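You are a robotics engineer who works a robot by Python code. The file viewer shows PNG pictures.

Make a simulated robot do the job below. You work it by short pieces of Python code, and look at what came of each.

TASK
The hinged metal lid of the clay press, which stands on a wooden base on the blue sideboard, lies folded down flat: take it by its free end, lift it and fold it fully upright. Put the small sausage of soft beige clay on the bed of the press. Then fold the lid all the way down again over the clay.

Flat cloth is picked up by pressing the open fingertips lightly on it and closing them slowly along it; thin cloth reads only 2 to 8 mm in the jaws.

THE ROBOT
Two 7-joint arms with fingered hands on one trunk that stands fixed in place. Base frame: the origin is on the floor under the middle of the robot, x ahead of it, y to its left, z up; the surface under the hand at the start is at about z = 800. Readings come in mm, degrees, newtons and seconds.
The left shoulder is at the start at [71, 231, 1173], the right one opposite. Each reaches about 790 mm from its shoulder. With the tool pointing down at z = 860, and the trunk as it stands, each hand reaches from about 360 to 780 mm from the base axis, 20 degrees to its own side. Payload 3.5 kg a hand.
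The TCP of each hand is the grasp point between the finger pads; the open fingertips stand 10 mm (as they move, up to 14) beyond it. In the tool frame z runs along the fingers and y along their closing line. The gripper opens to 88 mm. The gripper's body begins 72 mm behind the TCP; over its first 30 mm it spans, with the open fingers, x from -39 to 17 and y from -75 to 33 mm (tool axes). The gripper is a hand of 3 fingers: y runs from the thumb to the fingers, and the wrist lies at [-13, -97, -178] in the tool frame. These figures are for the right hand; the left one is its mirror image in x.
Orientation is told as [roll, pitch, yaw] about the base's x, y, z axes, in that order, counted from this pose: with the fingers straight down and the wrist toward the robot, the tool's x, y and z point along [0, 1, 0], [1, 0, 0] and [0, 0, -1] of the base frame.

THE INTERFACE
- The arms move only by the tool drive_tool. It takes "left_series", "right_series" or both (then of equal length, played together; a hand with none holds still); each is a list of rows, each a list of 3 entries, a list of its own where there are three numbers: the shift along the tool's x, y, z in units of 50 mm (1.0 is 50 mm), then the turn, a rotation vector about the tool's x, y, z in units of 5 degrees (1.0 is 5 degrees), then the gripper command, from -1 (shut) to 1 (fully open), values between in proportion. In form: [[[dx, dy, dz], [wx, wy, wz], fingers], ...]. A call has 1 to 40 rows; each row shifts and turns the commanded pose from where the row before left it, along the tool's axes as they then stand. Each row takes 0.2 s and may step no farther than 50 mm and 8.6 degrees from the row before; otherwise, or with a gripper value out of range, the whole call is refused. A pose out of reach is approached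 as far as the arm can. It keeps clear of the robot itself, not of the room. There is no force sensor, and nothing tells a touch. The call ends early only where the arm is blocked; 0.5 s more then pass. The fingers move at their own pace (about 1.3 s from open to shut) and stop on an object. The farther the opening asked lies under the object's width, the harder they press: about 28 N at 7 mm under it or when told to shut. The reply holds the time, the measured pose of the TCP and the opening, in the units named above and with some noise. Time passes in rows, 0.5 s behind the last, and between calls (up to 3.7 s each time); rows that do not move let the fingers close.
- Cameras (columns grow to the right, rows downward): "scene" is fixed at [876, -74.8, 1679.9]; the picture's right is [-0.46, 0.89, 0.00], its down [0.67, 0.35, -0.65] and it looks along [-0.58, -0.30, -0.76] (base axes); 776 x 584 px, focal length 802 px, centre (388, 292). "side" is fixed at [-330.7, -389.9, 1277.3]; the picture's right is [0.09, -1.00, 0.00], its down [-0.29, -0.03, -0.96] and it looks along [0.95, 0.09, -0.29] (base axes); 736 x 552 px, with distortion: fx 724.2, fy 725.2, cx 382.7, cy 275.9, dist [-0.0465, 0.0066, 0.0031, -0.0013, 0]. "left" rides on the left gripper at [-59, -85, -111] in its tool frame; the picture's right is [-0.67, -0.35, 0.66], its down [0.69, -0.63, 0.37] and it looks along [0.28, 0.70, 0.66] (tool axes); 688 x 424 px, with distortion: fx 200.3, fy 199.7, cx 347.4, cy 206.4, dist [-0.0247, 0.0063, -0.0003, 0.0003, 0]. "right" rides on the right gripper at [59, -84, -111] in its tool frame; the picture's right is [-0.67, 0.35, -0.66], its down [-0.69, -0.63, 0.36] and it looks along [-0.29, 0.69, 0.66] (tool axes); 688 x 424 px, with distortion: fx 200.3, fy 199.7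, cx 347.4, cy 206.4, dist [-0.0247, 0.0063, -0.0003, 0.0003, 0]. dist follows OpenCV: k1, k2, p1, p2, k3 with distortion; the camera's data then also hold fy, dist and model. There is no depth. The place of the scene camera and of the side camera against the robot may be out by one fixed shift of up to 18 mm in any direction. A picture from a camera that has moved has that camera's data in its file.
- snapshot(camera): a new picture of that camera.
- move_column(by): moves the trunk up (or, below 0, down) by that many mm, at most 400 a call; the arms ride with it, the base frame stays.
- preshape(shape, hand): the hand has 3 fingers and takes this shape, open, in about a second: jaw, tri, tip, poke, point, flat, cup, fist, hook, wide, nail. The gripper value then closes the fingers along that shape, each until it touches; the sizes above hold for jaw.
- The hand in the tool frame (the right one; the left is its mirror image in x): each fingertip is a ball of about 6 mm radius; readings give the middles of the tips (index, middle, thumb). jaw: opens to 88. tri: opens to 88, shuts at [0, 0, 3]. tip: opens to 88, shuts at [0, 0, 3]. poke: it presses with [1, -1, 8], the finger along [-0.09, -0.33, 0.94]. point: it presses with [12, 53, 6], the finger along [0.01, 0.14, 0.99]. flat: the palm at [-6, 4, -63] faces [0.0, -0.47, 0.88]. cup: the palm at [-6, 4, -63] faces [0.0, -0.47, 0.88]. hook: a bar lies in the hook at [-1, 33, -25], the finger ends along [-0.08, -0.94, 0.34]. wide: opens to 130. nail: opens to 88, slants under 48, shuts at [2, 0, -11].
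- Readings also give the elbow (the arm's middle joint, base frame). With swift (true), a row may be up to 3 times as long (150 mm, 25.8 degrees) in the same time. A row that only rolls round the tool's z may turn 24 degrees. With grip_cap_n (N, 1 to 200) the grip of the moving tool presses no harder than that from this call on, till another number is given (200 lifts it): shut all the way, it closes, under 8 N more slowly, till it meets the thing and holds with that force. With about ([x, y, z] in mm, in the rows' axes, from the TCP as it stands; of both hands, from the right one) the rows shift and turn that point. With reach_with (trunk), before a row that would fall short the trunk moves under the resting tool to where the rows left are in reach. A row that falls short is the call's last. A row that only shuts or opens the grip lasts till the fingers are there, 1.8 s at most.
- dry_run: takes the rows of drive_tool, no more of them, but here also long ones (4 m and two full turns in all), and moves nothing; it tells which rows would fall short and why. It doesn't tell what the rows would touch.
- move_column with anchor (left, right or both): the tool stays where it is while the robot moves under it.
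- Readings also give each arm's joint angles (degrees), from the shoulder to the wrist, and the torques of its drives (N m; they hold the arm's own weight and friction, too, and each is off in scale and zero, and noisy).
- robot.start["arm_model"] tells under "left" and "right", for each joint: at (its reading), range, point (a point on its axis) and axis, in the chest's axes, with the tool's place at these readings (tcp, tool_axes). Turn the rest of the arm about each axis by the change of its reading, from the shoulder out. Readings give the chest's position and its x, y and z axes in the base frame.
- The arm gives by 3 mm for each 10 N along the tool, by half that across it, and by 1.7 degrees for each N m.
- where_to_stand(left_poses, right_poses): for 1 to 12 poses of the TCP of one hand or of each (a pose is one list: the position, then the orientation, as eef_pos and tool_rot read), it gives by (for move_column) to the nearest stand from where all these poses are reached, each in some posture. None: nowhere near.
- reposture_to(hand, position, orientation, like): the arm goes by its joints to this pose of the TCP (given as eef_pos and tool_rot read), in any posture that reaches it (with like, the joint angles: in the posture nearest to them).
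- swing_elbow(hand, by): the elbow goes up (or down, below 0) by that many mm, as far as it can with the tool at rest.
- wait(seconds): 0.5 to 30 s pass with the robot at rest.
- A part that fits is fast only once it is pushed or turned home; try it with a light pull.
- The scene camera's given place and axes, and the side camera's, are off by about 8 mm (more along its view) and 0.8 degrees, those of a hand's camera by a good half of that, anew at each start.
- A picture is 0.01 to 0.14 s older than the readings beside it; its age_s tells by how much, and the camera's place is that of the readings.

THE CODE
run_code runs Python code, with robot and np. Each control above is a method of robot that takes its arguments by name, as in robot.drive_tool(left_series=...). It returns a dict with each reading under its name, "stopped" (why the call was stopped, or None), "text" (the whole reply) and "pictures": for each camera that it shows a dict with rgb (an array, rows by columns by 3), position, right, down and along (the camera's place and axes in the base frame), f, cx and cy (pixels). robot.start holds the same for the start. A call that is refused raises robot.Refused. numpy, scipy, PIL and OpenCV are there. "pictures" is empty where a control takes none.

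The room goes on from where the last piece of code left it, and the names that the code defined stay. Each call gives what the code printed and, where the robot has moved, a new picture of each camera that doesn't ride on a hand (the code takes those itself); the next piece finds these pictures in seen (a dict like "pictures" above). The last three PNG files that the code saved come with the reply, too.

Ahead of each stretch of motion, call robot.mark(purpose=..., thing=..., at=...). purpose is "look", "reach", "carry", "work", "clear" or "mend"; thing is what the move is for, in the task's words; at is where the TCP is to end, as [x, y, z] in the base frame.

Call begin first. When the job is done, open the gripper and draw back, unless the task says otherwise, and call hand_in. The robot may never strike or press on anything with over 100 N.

Request:
begin()

```text
The code runs in /workdir/runs/start0.
t: 0.0
left_eef_pos: [466.8, -20.1, 1232.8]
left_tool_rot: [0.0, 0.1, 0.0]
left_opening: 87.6
left_shape: jaw
left_fingertips: [[-5.4, 48.9, 2.1], [9.2, 50.4, 3.1], [0.2, -49.6, 1.3]]
left_joint angles: [131.3, 41.8, -75.1, 92.1, 127.2, -112.1, 116.0]
left_joint torques: [12.86, 3.88, 6.31, -2.39, -0.28, -0.22, -0.03]
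left_elbow: [305.5, 267.9, 1357.0]
right_eef_pos: [377.9, -429.6, 1215.8]
right_tool_rot: [0.1, -0.1, 0.0]
right_opening: 87.3
right_shape: jaw
right_fingertips: [[4.7, 49.6, 2.3], [-9.2, 49.7, 3.5], [0.3, -50.1, 1.6]]
right_joint angles: [47.9, 142.0, -29.3, 110.4, 151.5, -66.6, 24.3]
right_joint torques: [2.24, 6.89, 4.04, -3.87, -0.02, 0.3, 0.03]
right_elbow: [-8.1, -444.4, 1356.1]
trunk travel left (down, up): [-225.0, 230.0]
chest position: [14.7, -1.1, 1148.4]
chest axes: [[0.9899, 0.0002, -0.142], [0.0, 1.0, 0.0014], [0.142, -0.0014, 0.9899]]
at 0 s; pictures: scene, side
```

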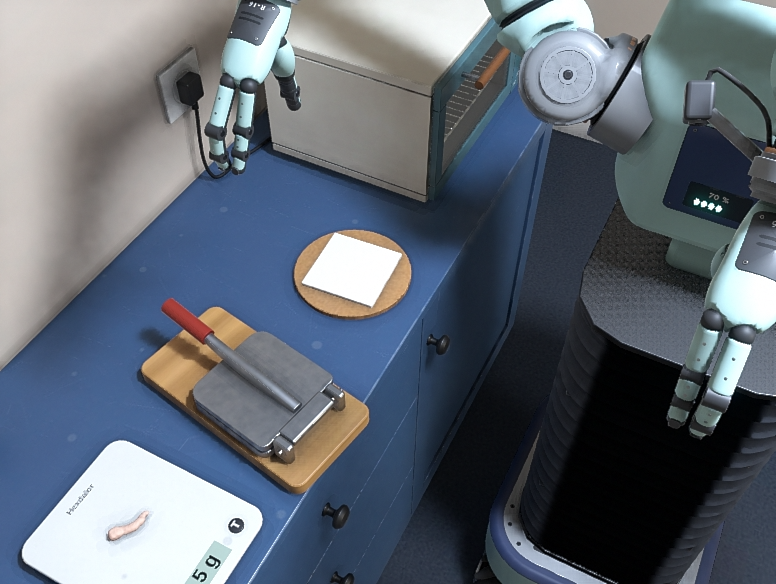

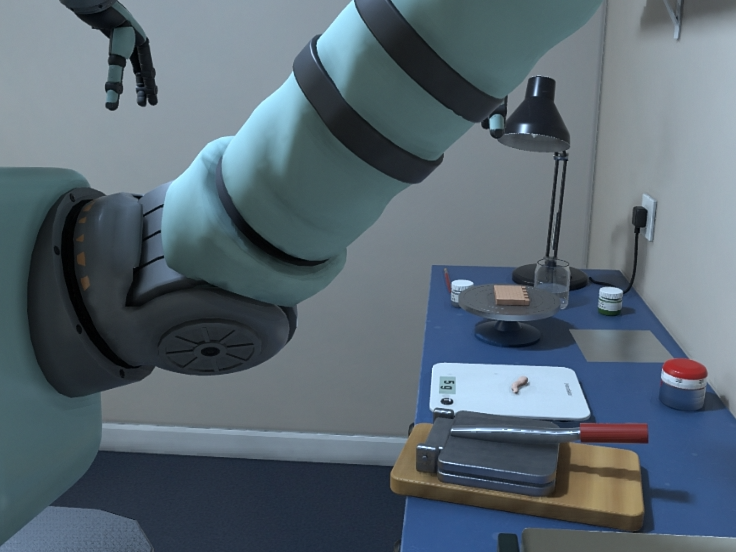

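```python
from PIL import Image
import cv2, json
print(robot.start.keys())
print(robot.start['arm_model'])
P={}
for c in ['scene','side','left','right']:
    r=robot.snapshot(camera=c)
    P[c]=r['pictures'][c]
    print(c,{k:v for k,v in P[c].items() if k!='rgb'})
    Image.fromarray(P[c]['rgb']).save(f'{c}0.png')
def crop(p,box,s,name):
    im=Image.fromarray(p['rgb']).crop(box)
    im=im.resize((im.width*s,im.height*s),Image.BICUBIC); im.save(name)
crop(P['scene'],(120,280,390,510),4,'c1.png')
Image.fromarray(np.vstack([P['left']['rgb'],P['right']['rgb']])).save('hands.png')
crop(P['side'],(380,350,680,550),4,'c2.png')
```

```text
dict_keys(['stopped', 'text', 't', 'left_eef_pos', 'left_tool_rot', 'left_opening', 'left_shape', 'left_fingertips', 'left_joint angles', 'left_joint torques', 'left_elbow', 'right_eef_pos', 'right_tool_rot', 'right_opening', 'right_shape', 'right_fingertips', 'right_joint angles', 'right_joint torques', 'right_elbow', 'trunk travel left (down, up)', 'chest position', 'chest axes', 'pictures', 'arm_model'])
{'left': {'at': [131.35, 41.79, -75.1, 92.05, 127.16, -112.11, 116.04], 'range': [[-66.0, 170.0], [-23.0, 147.0], [-147.0, 147.0], [2.0, 144.0], [-164.0, 164.0], [-164.0, 164.0], [-172.0, 172.0]], 'point': [[37.3, 174.6, 0.7], [52.2, 232.2, 32.2], [113.7, 252.2, 95.3], [261.1, 270.7, 247.7], [290.7, 186.2, 282.2], [311.5, -4.7, 312.4], [350.5, -4.8, 273.6]], 'axis': [[0.0005, -0.9557, -0.2942], [-0.6623, -0.2208, 0.716], [-0.6811, -0.221, -0.6981], [0.7203, -0.031, -0.693], [-0.1071, 0.9821, -0.1552], [-0.9033, 0.3791, -0.201], [-0.7099, 0.0013, 0.7043]], 'slides': [False, False, False, False, False, False, False], 'tcp': [432.8, -17.7, 150.3], 'tool_axes': [[-0.0006, 1.0, -0.0024], [0.9897, 0.0009, 0.1431], [0.1431, -0.0023, -0.9897]]},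 'right': {'at': [47.88, 141.96, -29.34, 110.4, 151.46, -66.59, 24.27], 'range': [[-66.0, 170.0], [-23.0, 147.0], [-147.0, 147.0], [2.0, 144.0], [-164.0, 164.0], [-164.0, 164.0], [-172.0, 172.0]], 'point': [[37.2, -171.4, 1.2], [52.0, -236.9, 7.5], [13.6, -297.5, 62.5], [-50.4, -443.4, 203.5], [36.2, -455.0, 243.2], [225.7, -437.8, 283.0], [264.8, -437.9, 244.2]], 'axis': [[-0.0008, -0.9549, 0.2968], [-0.6691, -0.22, -0.7098], [-0.4245, -0.6708, 0.6081], [-0.2038, 0.7252, 0.6577], [0.9748, 0.0883, 0.2047], [0.6052, -0.79, -0.098], [0.7102, -0.0018, -0.704]], 'slides': [False, False, False, False, False, False, False], 'tcp': [347.1, -425.5, 120.9], 'tool_axes': [[0.0007, 1.0, -0.0018], [0.9897, -0.0004, 0.1435], [0.1435, -0.0019, -0.9897]]}}
scene {'position': array([ 876. ,  -74.8, 1679.9]), 'right': array([-0.463 ,  0.8864,  0.    ]), 'down': array([ 0.6729,  0.3515, -0.6509]), 'along': array([-0.5769, -0.3014, -0.7592]), 'f': 802.3, 'cx': 388.0, 'cy': 292.0, 'age_s': 0.083}
side {'position': array([-330.7, -389.9, 1277.3]), 'right': array([ 0.0942, -0.9956,  0.    ]), 'down': array([-0.2858, -0.027 , -0.9579]), 'along': array([ 0.9536,  0.0903, -0.2871]), 'f': 724.2, 'cx': 382.7, 'cy': 275.9, 'fy': 725.2, 'dist': array([-0.0465,  0.0066,  0.0031, -0.0013,  0.    ]), 'model': 'radial', 'age_s': 0.06}
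left {'position': array([ 383.4,  -79.6, 1342.7]), 'right': array([-0.3492, -0.6703, -0.6548]), 'down': array([-0.6308,  0.6849, -0.3647]), 'along': array([ 0.693 ,  0.2856, -0.662 ]), 'f': 200.3, 'cx': 347.4, 'cy': 206.4, 'fy': 199.7, 'dist': array([-0.0247,  0.0063, -0.0003,  0.0003,  0.    ]), 'model': 'radial', 'age_s': 0.019}
right {'position': array([ 295.5, -369.4, 1327.3]), 'right': array([ 0.3488, -0.6716,  0.6536]), 'down': array([-0.6323, -0.6834, -0.3648]), 'along': array([ 0.6916, -0.2861, -0.6632]), 'f': 200.3, 'cx': 347.4, 'cy': 206.4, 'fy': 199.7, 'dist': array([-0.0247,  0.0063, -0.0003,  0.0003,  0.    ]), 'model': 'radial', 'age_s': 0.034}
at 0 s; pictures: c1.png, hands.png, c2.png
```

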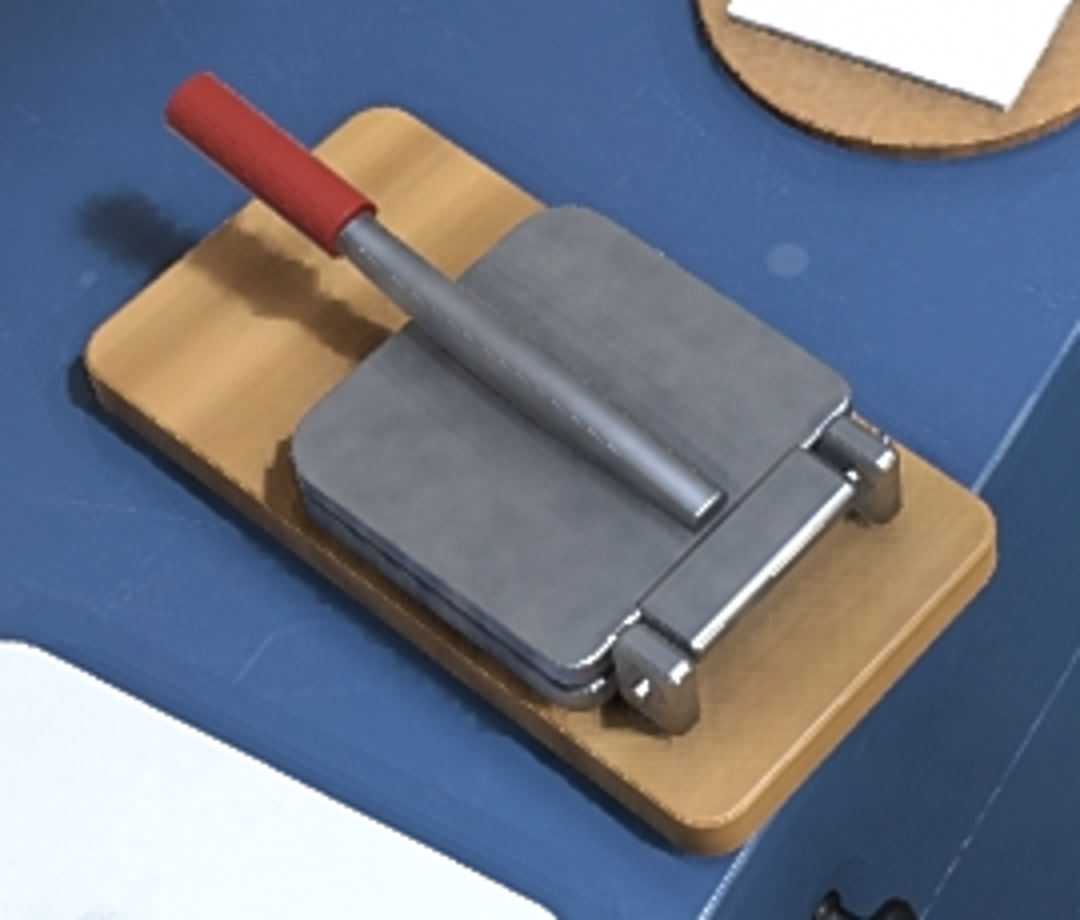

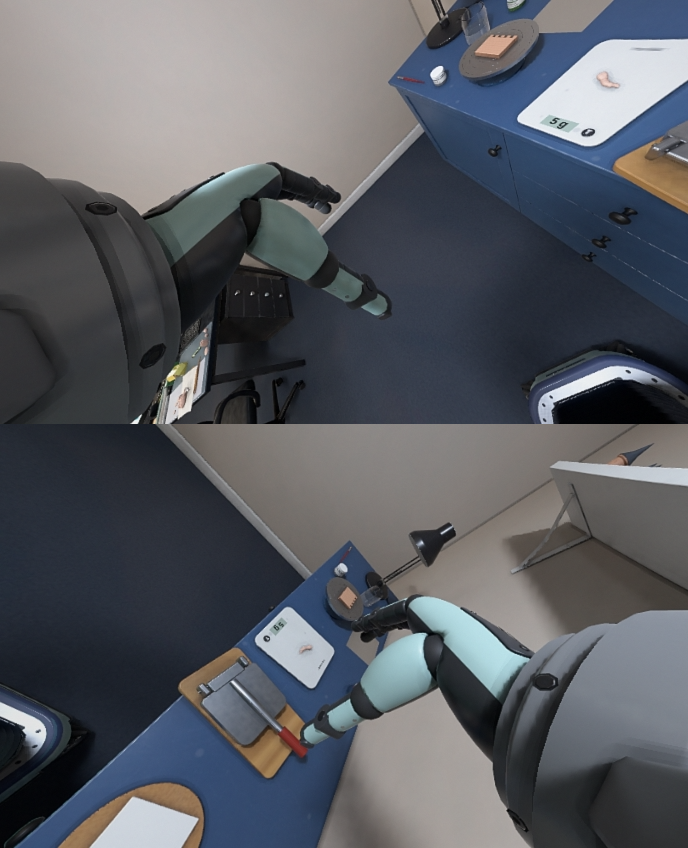

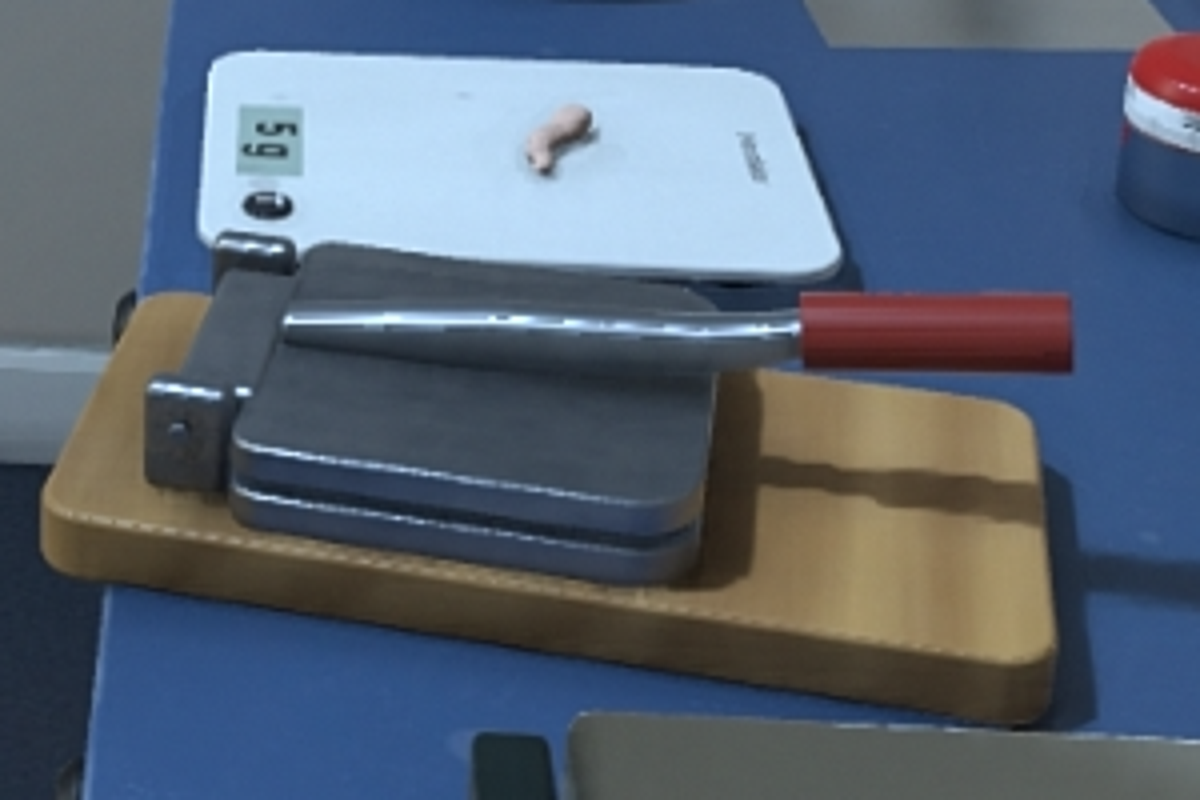

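```python
def K(p):
    return np.array([[p['f'],0,p['cx']],[0,p.get('fy',p['f']),p['cy']],[0,0,1.]])
def Rm(p): return np.array([p['right'],p['down'],p['along']])
def ray(p,uv):
    d=np.array(p.get('dist',np.zeros(5)),float)
    xy=cv2.undistortPointsIter(np.array([[uv]],float),K(p),d,None,None,(3,100,1e-9))[0,0]
    v=Rm(p).T@np.array([xy[0],xy[1],1.]); return np.array(p['position'],float),v/np.linalg.norm(v)
def proj(p,X):
    X=np.atleast_2d(X).astype(float); c=(X-p['position'])@Rm(p).T
    d=np.array(p.get('dist',np.zeros(5)),float)
    return cv2.projectPoints(c,np.zeros(3),np.zeros(3),K(p),d)[0][:,0]
def tri(*obs):
    A=np.zeros((3,3));b=np.zeros(3);rs=[]
    for p,uv in obs:
        o,v=ray(p,uv);M=np.eye(3)-np.outer(v,v);A+=M;b+=M@o;rs.append((o,M))
    X=np.linalg.solve(A,b)
    return X.round(1),[round(float(np.linalg.norm(M@(X-o))),1) for o,M in rs]
def onz(p,uv,z):
    o,v=ray(p,uv);return (o+v*(z-o[2])/v[2]).round(1)
sc=lambda x,y:(120+x/4-.5,280+y/4-.5)
sd=lambda x,y:(380+x/4-.5,350+y/4-.5)
S,D=P['scene'],P['side']
print('handle tip',tri((S,sc(188,98)),(D,sd(1072,333))))
print('handle base',tri((S,sc(353,232)),(D,sd(803,332))))
print('rod start',tri((S,sc(710,508)),(D,sd(287,323))))
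print('post near top',tri((S,sc(858,440)),(D,sd(185,385))))
print('post far top',tri((S,sc(655,650)),(D,sd(255,242))))
print('clay',tri((S,(128,527)),(D,sd(557,138))))
print('base corner',tri((S,sc(378,108)),(D,sd(1040,660))))
print('base corner',tri((S,sc(90,352)),(D,sd(1020,408))))
print('base corner',tri((S,sc(992,520)),(D,sd(52,505))))
print('base corner',tri((S,sc(712,822)),(D,sd(145,297))))
crop(P['right'],(170,150,370,370),5,'c1.png')
crop(P['left'],(500,20,688,220),5,'c2.png')
crop(P['scene'],(10,430,280,584),4,'c3.png')
```

```text
handle tip (array([ 421.7, -626.7,  880. ]), [8.8, 8.8])
handle base (array([ 434.8, -554.5,  869.1]), [8.4, 8.4])
rod start (array([ 459.2, -407.2,  850.7]), [9.3, 9.3])
post near top (array([ 417.5, -378.8,  852. ]), [10.0, 10.0])
post far top (array([ 508.6, -396.1,  851.8]), [8.5, 8.5])
clay (array([ 667.7, -506. ,  818.9]), [8.1, 8.1])
base corner (array([ 357.8, -610. ,  816. ]), [9.2, 9.2])
base corner (array([ 487. , -633. ,  817.8]), [7.8, 7.8])
base corner (array([ 404.4, -340.6,  817.6]), [9.0, 9.0])
base corner (array([ 533.6, -362.2,  817.6]), [10.5, 10.5])
at 0 s; pictures: c1.png, c2.png, c3.png
```

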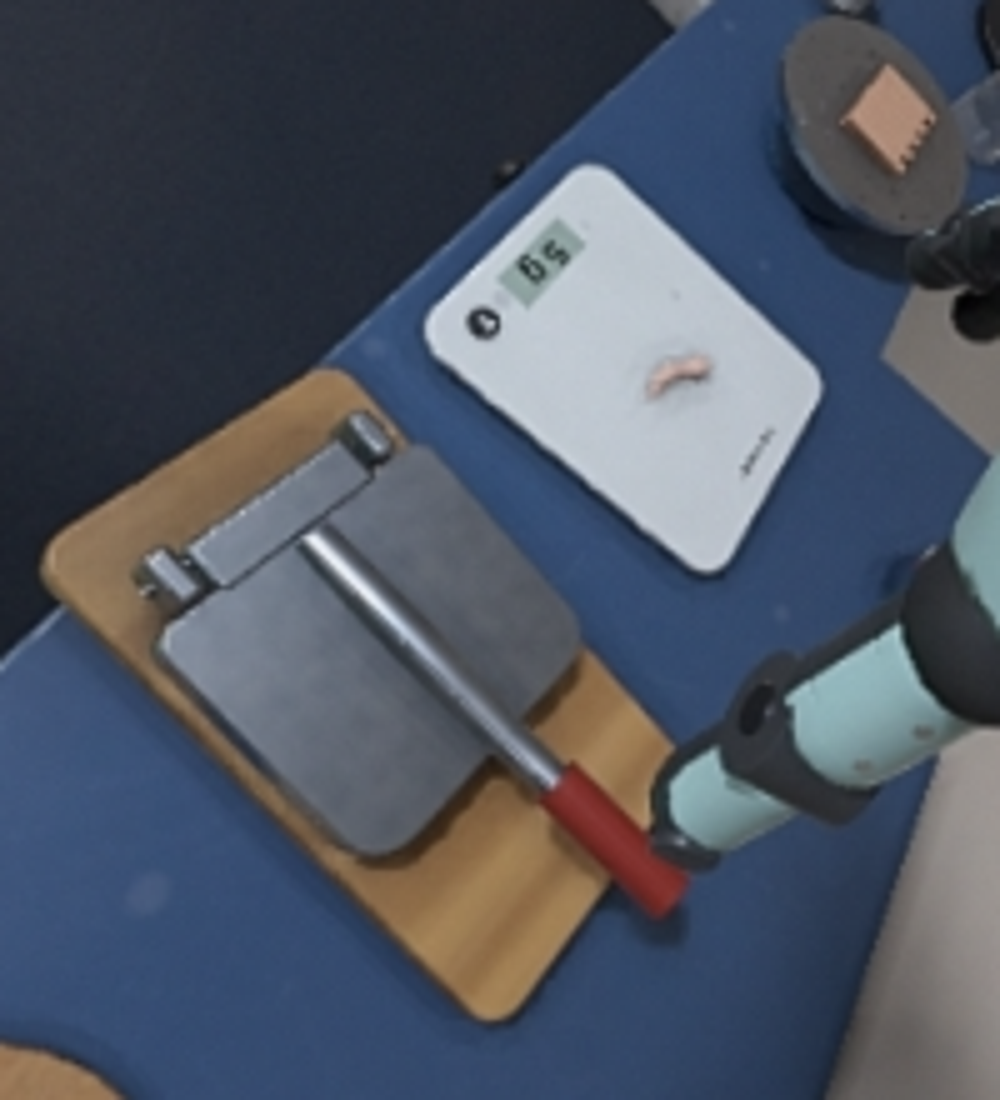

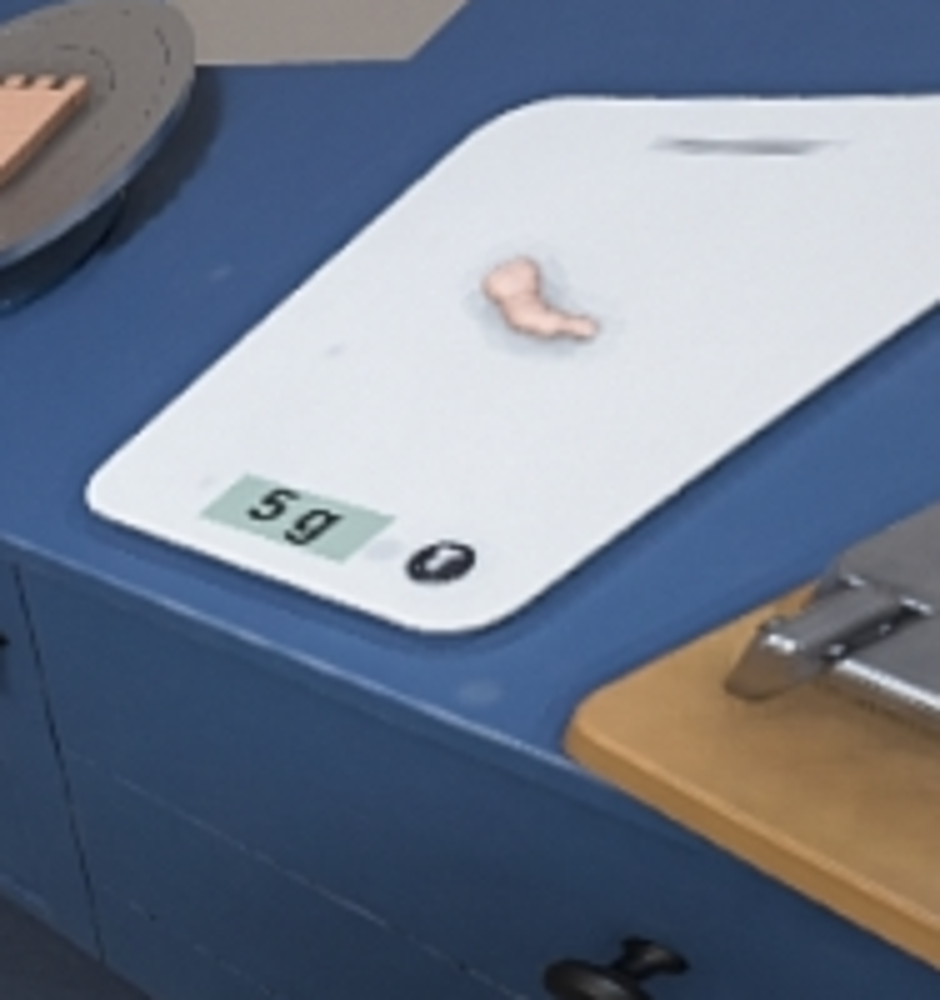

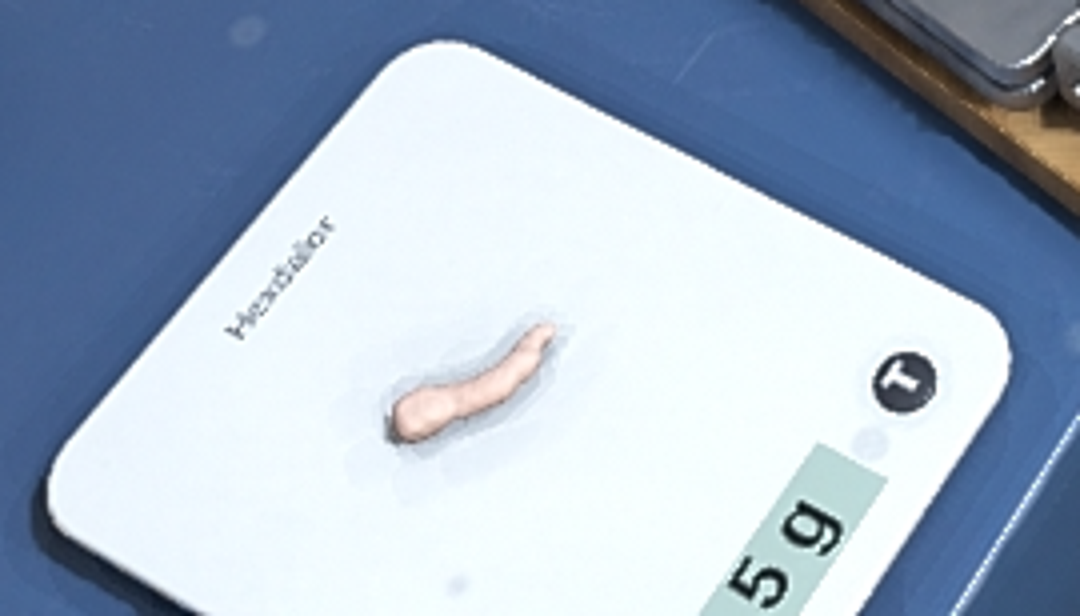

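```python
from scipy.spatial.transform import Rotation as Rot
R0=np.array([[0,1,0],[1,0,0],[0,0,-1.]]).T
def toolR(rpy): return Rot.from_euler('xyz',rpy,degrees=True).as_matrix()@R0
def rpyof(R): return Rot.from_matrix(R@R0.T).as_euler('xyz',degrees=True)
def tips(r,h):
    R=toolR(r[h+'_tool_rot']);return np.array(r[h+'_eef_pos'])+np.array(r[h+'_fingertips'])@R.T
st=robot.start
from PIL import ImageDraw
def over(p,box,s,pts,name=None,col='yellow'):
    im=Image.fromarray(p['rgb']).crop(box); im=im.resize((im.width*s,im.height*s),Image.BICUBIC)
    d=ImageDraw.Draw(im)
    if len(pts):
      for i,(u,v) in enumerate(proj(p,pts)):
        x,y=(u+.5-box[0])*s,(v+.5-box[1])*s
        d.ellipse([x-3,y-3,x+3,y+3],outline=col);d.text((x+4,y+4),str(i),fill=col)
    if name: im.save(name)
    return im
def tile(ims,name,cols=2):
    w=max(i.width for i in ims);h=max(i.height for i in ims);rows=(len(ims)+cols-1)//cols
    o=Image.new('RGB',(w*cols,h*rows))
    for k,i in enumerate(ims):o.paste(i,((k%cols)*w,(k//cols)*h))
    o.save(name)
TL,TR=tips(st,'left'),tips(st,'right')
print(TL,TR)
tile([over(S,(190,70,320,190),5,TR),over(S,(640,350,770,470),5,TL),over(D,(70,20,200,140),5,TL),over(D,(440,50,570,170),5,TR)],'c1.png')
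tile([over(P['left'],(280,160,420,340),5,TL),over(P['right'],(270,160,410,340),5,TR)],'c2.png')
```

```text
[[ 515.69626033  -25.5        1230.61465664]
 [ 517.19451272  -10.9        1229.61204017]
 [ 417.19780662  -19.9        1231.58657027]] [[ 427.50392439 -424.8959929  1213.59477832]
 [ 427.60606097 -438.79387734 1212.37069648]
 [ 327.80286791 -429.29720793 1214.11308752]]
at 0 s; pictures: c1.png, c2.png
```

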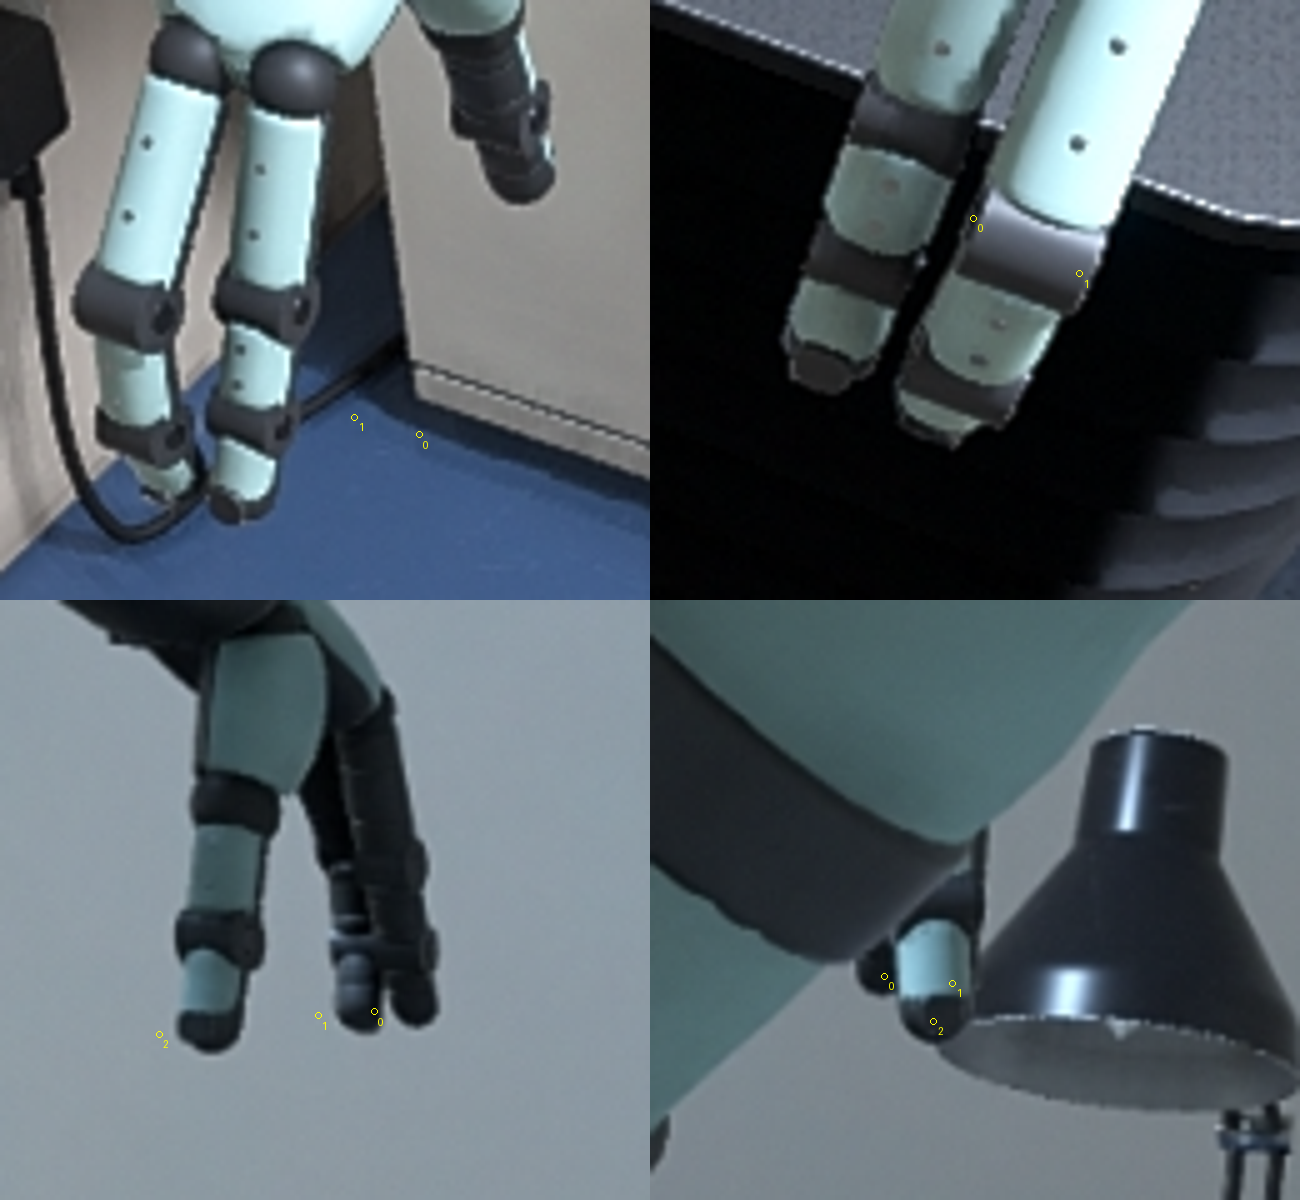

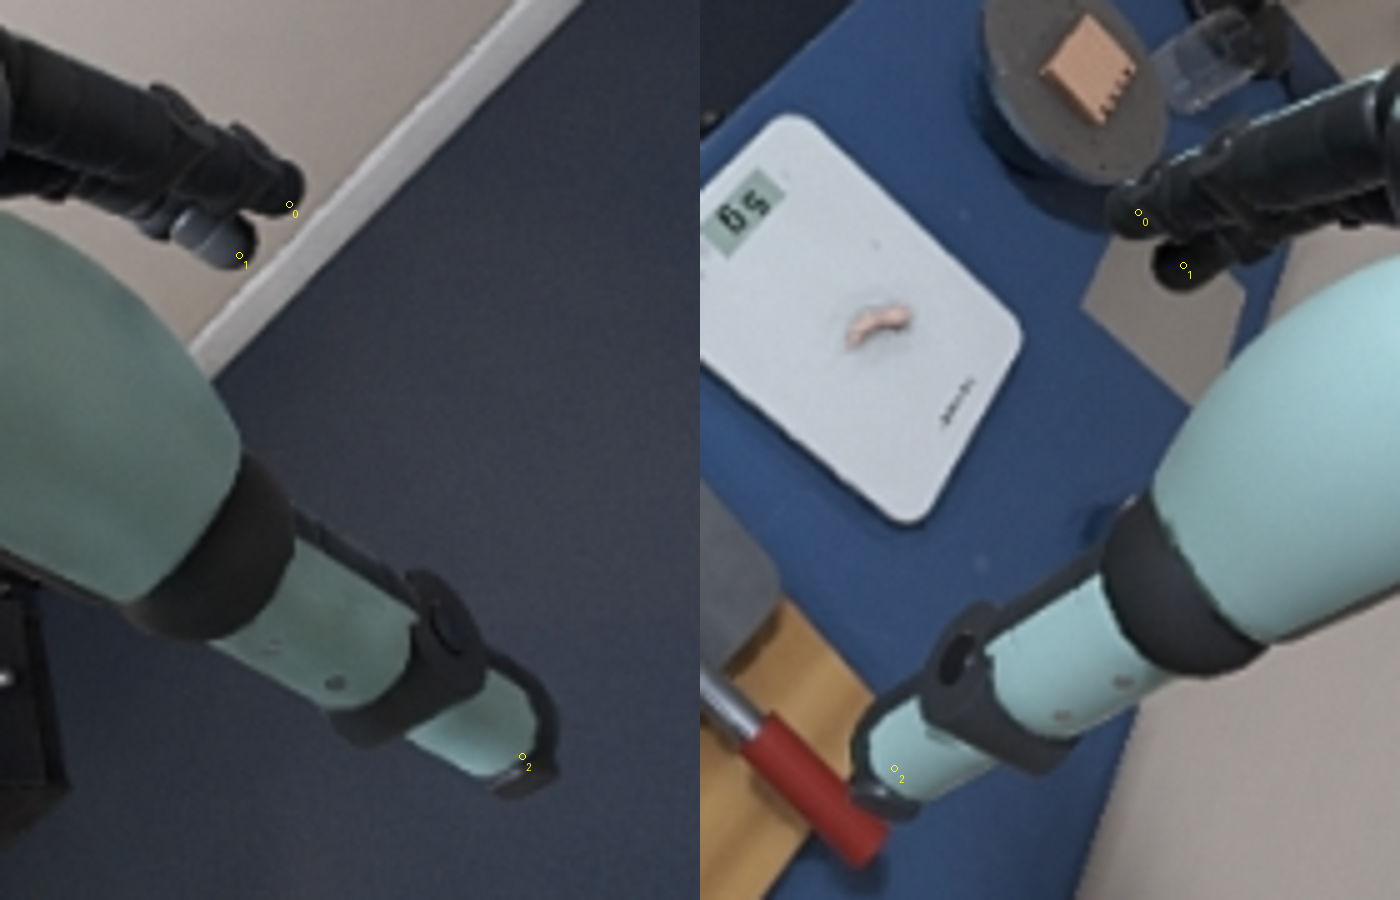

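```python
from scipy.optimize import least_squares
def px(o,s): return lambda x,y:(o[0]+x/s-.5,o[1]+y/s-.5)
rr=px((170,150),5); ll=px((500,20),5); s3=px((10,430),4)
views={'scene':('scene',P['scene'],None),'side':('side',P['side'],None),
       'left':('left',P['left'],toolR(st['left_tool_rot'])),'right':('right',P['right'],toolR(st['right_tool_rot']))}
obs=[ # name, view, uv, sigma
('T','scene',s3(905,382),.7),('T','side',sd(268,205),.7),('T','right',rr(484,322),.5),('T','left',ll(440,562),.5),
('dtr','scene',s3(819,443),.7),('dtr','side',sd(303,175),.7),('dtr','right',rr(527,307),.5),('dtr','left',ll(396,516),.6),
('dbr','scene',s3(887,478),.7),('dbr','side',sd(236,174),.7),('dbr','right',rr(498,275),.5),('dbr','left',ll(352,562),.6),
('dtl','side',sd(303,107),.7),('dtl','right',rr(586,246),.5),('dtl','left',ll(245,475),.6),
('dbl','side',sd(240,105),.7),('dbl','right',rr(559,220),.5),('dbl','left',ll(203,517),.6),
('spot','scene',s3(457,585),.7),('spot','side',sd(463,96),.7),('spot','right',rr(676,294),.5),('spot','left',ll(335,350),.6),
('spot2','right',rr(377,348),.7),('spot2','left',ll(478,692),.7),
('spot3','scene',s3(247,31),.7),('spot3','right',rr(782,611),.7),
('spot4','scene',sc(788,260),.7),('spot4','right',rr(148,893),.7),
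('cthin','scene',s3(546,334),1),('cthin','side',sd(544,167),1),('cthin','right',rr(651,391),.7),('cthin','left',ll(588,328),1),
('cthick','scene',s3(420,415),1),('cthick','side',sd(575,121),1),('cthick','right',rr(697,367),.7),('cthick','left',ll(510,282),1),
('htip','scene',sc(188,100),1.5),('htip','side',sd(1072,333),.7),('htip','right',rr(674,901),.8),
('hbase','scene',sc(355,231),1.5),('hbase','side',sd(803,332),.7),('hbase','right',rr(558,785),.8),
('rod','scene',sc(710,508),1.5),('rod','side',sd(287,323),1.5),('rod','right',rr(313,536),1),
('pn','scene',sc(858,440),1),('pn','side',sd(185,385),1),('pn','right',rr(168,570),.8),
('pf','scene',sc(655,650),1),('pf','side',sd(255,242),1),('pf','right',rr(368,435),.8),('pf','left',ll(812,612),1.5),
]
a=px((190,70),5);b=px((640,350),5);c=px((70,20),5);d=px((440,50),5);e=px((280,160),5);f=px((270,160),5)
known=[(TR[0],'scene',a(243,492),2),(TR[1],'scene',a(172,478),2),(TR[2],'scene',a(520,172),2),
(TL[0],'scene',b(178,355),3),(TL[1],'scene',b(295,408),3),
(TL[2],'side',c(210,422),1.3),(TL[1],'side',c(358,407),1.3),(TL[0],'side',c(413,400),1.3),(TR[2],'side',d(285,412),1.3),(TR[0],'side',d(230,370),1.5),
(TL[0],'left',e(277,188),1),(TL[1],'left',e(228,241),1),(TL[2],'left',e(510,748),2),
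(TR[0],'right',f(437,210),1),(TR[1],'right',f(482,262),1),(TR[2],'right',f(197,768),2)]
cams=['scene','side','left','right']
def corr(view,C):
    cam,p,Rt=view; dp,dr=C[cam][:3],C[cam][3:]
    if Rt is not None: dp=Rt@dp; dr=Rt@dr
    Q=Rot.from_rotvec(np.radians(dr)).as_matrix()
    q=dict(p); q['position']=np.array(p['position'])+dp
    for k in['right','down','along']: q[k]=Q@np.array(p[k])
    return q
def BA(extra=None,verbose=True):
    names=sorted({o[0] for o in obs})
    X0=[]
    for n in names: X0.append(tri(*[(views[o[1]][1],o[2]) for o in obs if o[0]==n])[0])
    def un(x):
        return {c:x[6*i:6*i+6] for i,c in enumerate(cams)},x[24:27],{n:x[27+3*i:30+3*i] for i,n in enumerate(names)}
    def res(x):
        C,sh,X=un(x); V={k:corr(v,C) for k,v in views.items()}; r=[]
        for n,v,uv,s in obs: r+=list((proj(V[v],X[n])[0]-uv)/s)
        for Xk,v,uv,s in known: r+=list((proj(V[v],Xk)[0]-uv)/s)
        for c in cams[:2]: r+=list((C[c][:3]-sh)/6)+list(C[c][3:]/.6)
        for c in cams[2:]: r+=list(C[c][:3]/3)+list(C[c][3:]/.35)
        r+=list(sh/9)
        for n in['dtr','dbr','dtl','dbl','spot']: r.append((X[n][2]-X['T'][2])/.7)
        r.append((X['pn'][2]-X['pf'][2])/.7); r.append((X['spot2'][2]-X['spot3'][2])/.7); r.append((X['spot4'][2]-X['spot3'][2])/.7)
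        if extra: r+=extra(X)
        return np.array(r)
    s=least_squares(res,np.r_[np.zeros(27),np.ravel(X0)],loss='soft_l1',f_scale=2)
    C,sh,X=un(s.x); sig=np.sqrt(np.diag(np.linalg.inv(s.jac.T@s.jac)))
    if verbose:
        print('rms',np.sqrt(np.mean(s.fun**2)),sh.round(1))
        for c in cams: print(c,C[c].round(2))
        for i,n in enumerate(names): print(n,X[n].round(1),sig[27+3*i:30+3*i].round(1))
        for i,o in enumerate(obs+known):
            if np.abs(s.fun[2*i:2*i+2]).max()>2: print('big',o[0],o[1],s.fun[2*i:2*i+2].round(1))
    return C,X
C,X=BA()
V={k:corr(v,C) for k,v in views.items()}
```

```text
rms 0.5522022590334161 [-23.1   4.1  -2.2]
scene [-34.44   7.74  -3.92   0.32  -0.24  -0.33]
side [-21.16   2.3   -1.52  -0.17  -0.11  -0.07]
left [ 1.   -1.09  2.71  0.19  0.03  0.13]
right [ 0.42 -0.4  -0.43  0.1  -0.21  0.09]
T [ 578.5 -392.4  817.1] [1.8 1.5 2.5]
cthick [ 649.4 -504.7  821.4] [2.1 2.  2.9]
cthin [ 613.6 -490.5  819.8] [2.  1.9 2.8]
dbl [ 662.  -381.3  817.1] [2.3 1.7 2.5]
dbr [ 603.3 -381.3  817.2] [1.9 1.5 2.5]
dtl [ 663.2 -404.3  816.9] [2.3 1.7 2.6]
dtr [ 603.9 -404.1  817.1] [1.9 1.5 2.5]
hbase [ 403.7 -544.9  870.7] [1.9 1.7 2.3]
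htip [ 390.3 -616.   881.1] [2.  2.  2.4]
pf [ 480.4 -387.4  852.8] [1.8 1.4 2.1]
pn [ 390.  -369.7  852.9] [1.7 1.3 2.1]
rod [ 431.  -399.   851.9] [2.  1.6 2.6]
spot [ 681.3 -466.7  816.9] [2.1 1.8 2.6]
spot2 [ 537.7 -362.1  798.3] [2.1 1.9 3.5]
spot3 [ 570.9 -645.4  798.4] [2.1 2.9 3.5]
spot4 [ 307.6 -448.5  798.4] [2.  1.9 3.5]
big dbr left [-2.6 -0.1]
big pf left [2. 1.]
at 0 s; pictures: none, as the robot has not moved
```

```python
crop(P['side'],(400,395,480,495),10,'c1.png')
crop(P['scene'],(250,370,360,475),10,'c2.png')
ang=np.radians(-10.9); A=np.array([np.cos(ang),np.sin(ang),0]); U=np.array([np.sin(ang),-np.cos(ang),0]); Z=np.array([0,0,1.])
O=(X['pn']+X['pf'])/2; O[2]=0
def loc(p): d=np.array(p)-O; return np.array([d@A,d@U,d[2]]).round(1)
def ona(p,uv,av):
    o,v=ray(p,uv); t=(av-(o-O)@A)/(v@A); return loc(o+t*v)
for n in ['pn','pf','rod','hbase','htip']: print(n,loc(X[n]))
for av in (-52,-55,-58): print('pin near',ona(V['side'],sd(179,430),av),'pin far',ona(V['scene'],sc(640,690),-av))
print('pin near right',ona(V['right'],rr(147,592),-55))
print('handle top/bot',ona(V['side'],sd(803,294),0),ona(V['side'],sd(803,369),0),ona(V['side'],sd(1071,295),0),ona(V['side'],sd(1071,372),0))
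for nm,uv in [('lid e1',sc(440,578)),('lid e2',sc(720,293)),('lid front',sc(350,372)),('lid back',sc(825,425))]:
    print(nm,loc(onz(V['scene'],uv,850)))
for uv in [(450,475),(450,500),(450,520),(450,555),(450,572),(450,630)]: print(uv,ona(V['side'],sd(*uv),-58))
print('wall',onz(V['scene'],(100,275),799),onz(V['scene'],(0,372),799),onz(V['scene'],(200,178),799))
print('oven',onz(V['scene'],(273,150),805),onz(V['scene'],(428,200),805))
```

```text
pn [-4.600e+01 -2.000e-01  8.529e+02]
pf [4.600e+01 2.000e-01 8.528e+02]
rod [-3.000e-01  2.090e+01  8.519e+02]
hbase [5.000e-01 1.693e+02 8.707e+02]
htip [8.000e-01 2.417e+02 8.811e+02]
pin near [-5.20e+01 -7.00e-01  8.41e+02] pin far [ 52.    2.1 837. ]
pin near [-5.500e+01 -1.000e-01  8.429e+02] pin far [ 55.   -1.9 845.8]
pin near [-5.800e+01  6.000e-01  8.447e+02] pin far [ 58.   -5.9 854.5]
pin near right [-5.500e+01  7.000e-01  8.517e+02]
handle top/bot [ -0.  168.3 882.9] [ -0.  170.3 859.4] [  0.  240.1 893.2] [ -0.  242.6 869.7]
lid e1 [ 65.8  68.1 850. ]
lid e2 [-62.4  73.  850. ]
lid front [ 31.2 142.8 850. ]
lid back [-45.4  14.2 850. ]
(450, 475) [-58.   77.8 843.4]
(450, 500) [-58.   78.2 835.6]
(450, 520) [-58.   78.5 829.3]
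(450, 555) [-58.   79.  818.2]
(450, 572) [-58.   79.3 812.8]
(450, 630) [-58.   80.2 794.1]
wall [ 344.5 -791.9  799. ] [ 538.6 -795.6  799. ] [ 105.1 -787.4  799. ]
oven [  -3.2 -715.5  805. ] [ -12.9 -433.4  805. ]
at 0 s; pictures: c1.png, c2.png
```

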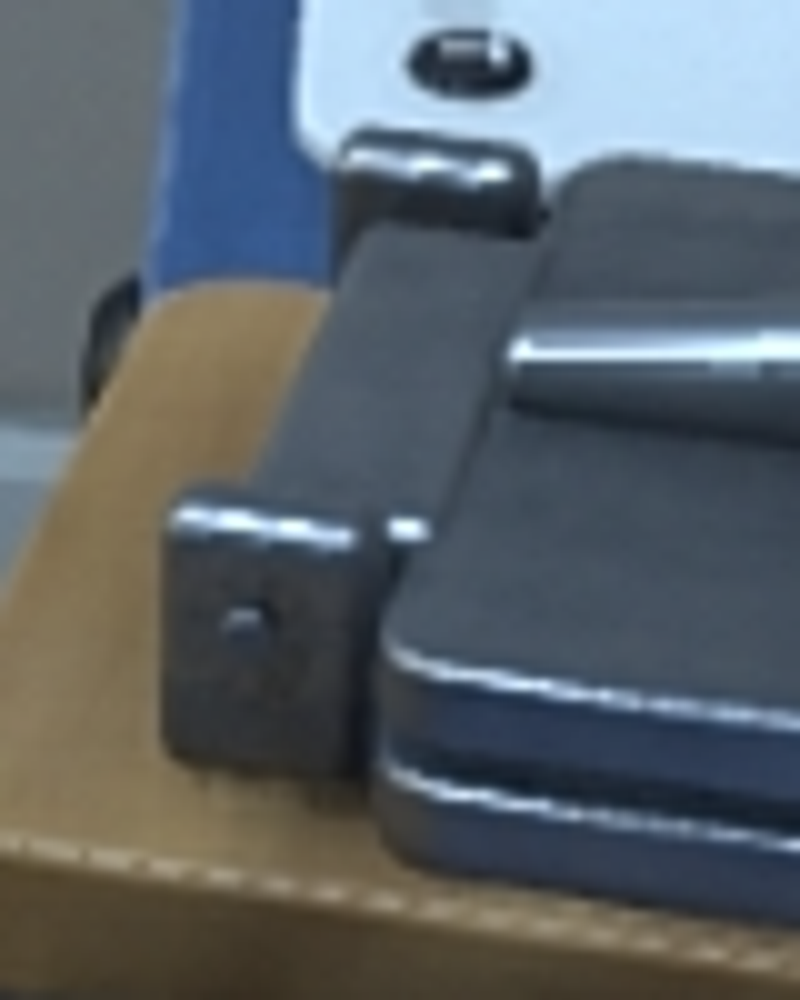

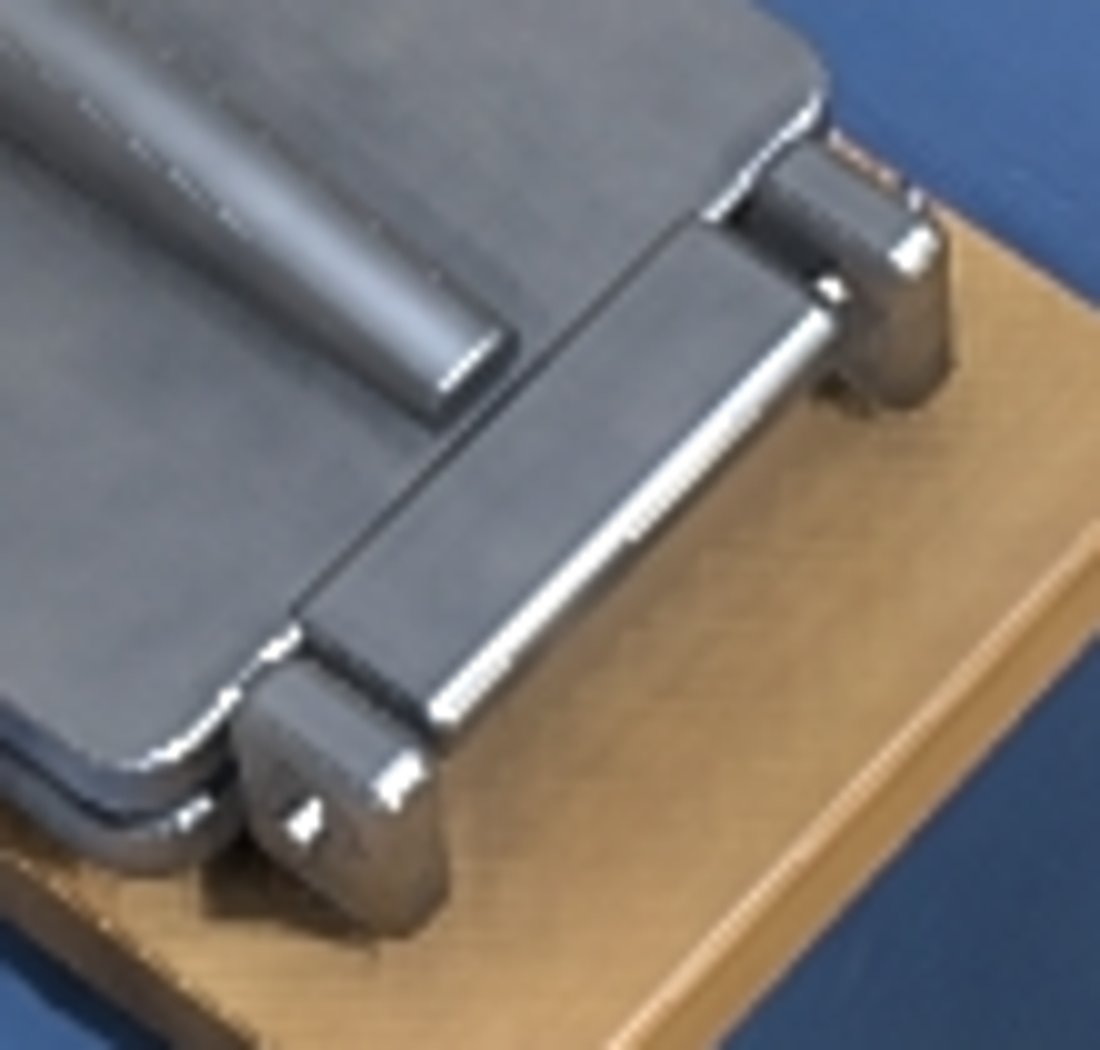

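```python
from scipy.spatial.transform import Slerp
H=O+Z*841
def W(a,u,z): return O+A*a+U*u+Z*z
def RA(deg): return Rot.from_rotvec(-A*np.radians(deg)).as_matrix()   # positive opens the lid
print(RA(90)@U)
Rd=toolR([0,0,-10.9])
def rows(p0,Rr,poses,g):
    out=[];p=np.array(p0,float);R=Rr
    gs=g if np.ndim(g) else [g]*len(poses)
    for (q,Q),gg in zip(poses,gs):
        out.append([list(map(float,R.T@(q-p)/50)),list(map(float,np.degrees(Rot.from_matrix(R.T@Q).as_rotvec())/5)),float(gg)])
        p,R=q,Q
    return out
def ease(n,k=.25):
    t=(np.arange(n)+.5)/n; v=np.minimum(1,np.minimum(t,1-t)/k); s=np.cumsum(v); return s/s[-1]
def bez(pts,t):
    pts=[np.array(p,float) for p in pts]
    while len(pts)>1: pts=[a*(1-t)+b*t for a,b in zip(pts,pts[1:])]
    return pts[0]
def path(pts,Ra,Rb,n,k=.25,rwin=(0,1)):
    tt=np.linspace(0,1,200);c=np.array([bez(pts,t) for t in tt]);L=np.r_[0,np.cumsum(np.linalg.norm(np.diff(c,axis=0),axis=1))]
    sl=Slerp([0,1],Rot.from_matrix([Ra,Rb]))
    return [(bez(pts,np.interp(s*L[-1],L,tt)) if L[-1]>0 else c[0],sl(np.clip((s-rwin[0])/(rwin[1]-rwin[0]),0,1)).as_matrix()) for s in ease(n,k)]
def arc(p,R,angs,H_=None):
    H_=H if H_ is None else H_
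    return [(H_+RA(t)@(p-H_),RA(t)@R) for t in angs]
cp=np.array(st['right_eef_pos']);cR=toolR(st['right_tool_rot'])
hc=W(.6,215,877.4)
for tilt in(-25,-12,0,8):
    Rg=RA(tilt)@Rd; pg=hc+Rg[:,2]*3
    poses=[(pg-Rg[:,2]*70,Rg),(pg,Rg)]+arc(pg,Rg,np.arange(10,121,10))
    r=robot.dry_run(right_series=rows(cp,cR,poses,1))
    print(tilt,r['text'])
print(r.keys())
for yaw in(68,-112,45,-70):
    print(yaw,robot.where_to_stand(right_poses=[[632,-495,822,0,0,yaw],list(W(0,79,836))+[0,0,yaw]])['text'])
```

```text
[-3.73263376e-17 -2.84496355e-16  1.00000000e+00]
-25 right hand would fall short: row 1, 2, 3 (row 1: joint 3, 5 at its end (1 is at the shoulder); short by 15.0 mm and 1.0 degrees; another posture of the arm reaches the last pose; with reach_with the robot looks for a place from which the rows are in reach)
right fingertips at the last pose, as now bent (base frame): [[508.0, -256.0, 1005.0], [509.0, -255.0, 1019.0], [411.0, -235.0, 1010.0]]
-12 every row is in reach
right fingertips at the last pose, as now bent (base frame): [[508.0, -256.0, 1006.0], [509.0, -253.0, 1020.0], [411.0, -235.0, 1011.0]]
0 right hand would fall short: row 14 (row 14: joint 3, 6 at its end (1 is at the shoulder); short by 27.0 mm and 8.0 degrees; another posture of the arm reaches the last pose; with reach_with the robot looks for a place from which the rows are in reach)
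right fingertips at the last pose, as now bent (base frame): [[508.0, -257.0, 1007.0], [510.0, -251.0, 1020.0], [411.0, -235.0, 1011.0]]
8 right hand would fall short: row 13, 14 (row 13: joint 3, 6 at its end (1 is at the shoulder); short by 36.0 mm and 10.0 degrees; another posture of the arm reaches the last pose; with reach_with the robot looks for a place from which the rows are in reach)
right fingertips at the last pose, as now bent (base frame): [[508.0, -257.0, 1008.0], [510.0, -249.0, 1020.0], [411.0, -234.0, 1012.0]]
dict_keys(['stopped', 'text', 'right hand would fall short', 'right fingertips at the last pose, as now bent (base frame)', 'pictures'])
68 by: None
-112 by: -200.0
45 by: -200.0
-70 by: -200.0
at 0 s; pictures: scene, side
```

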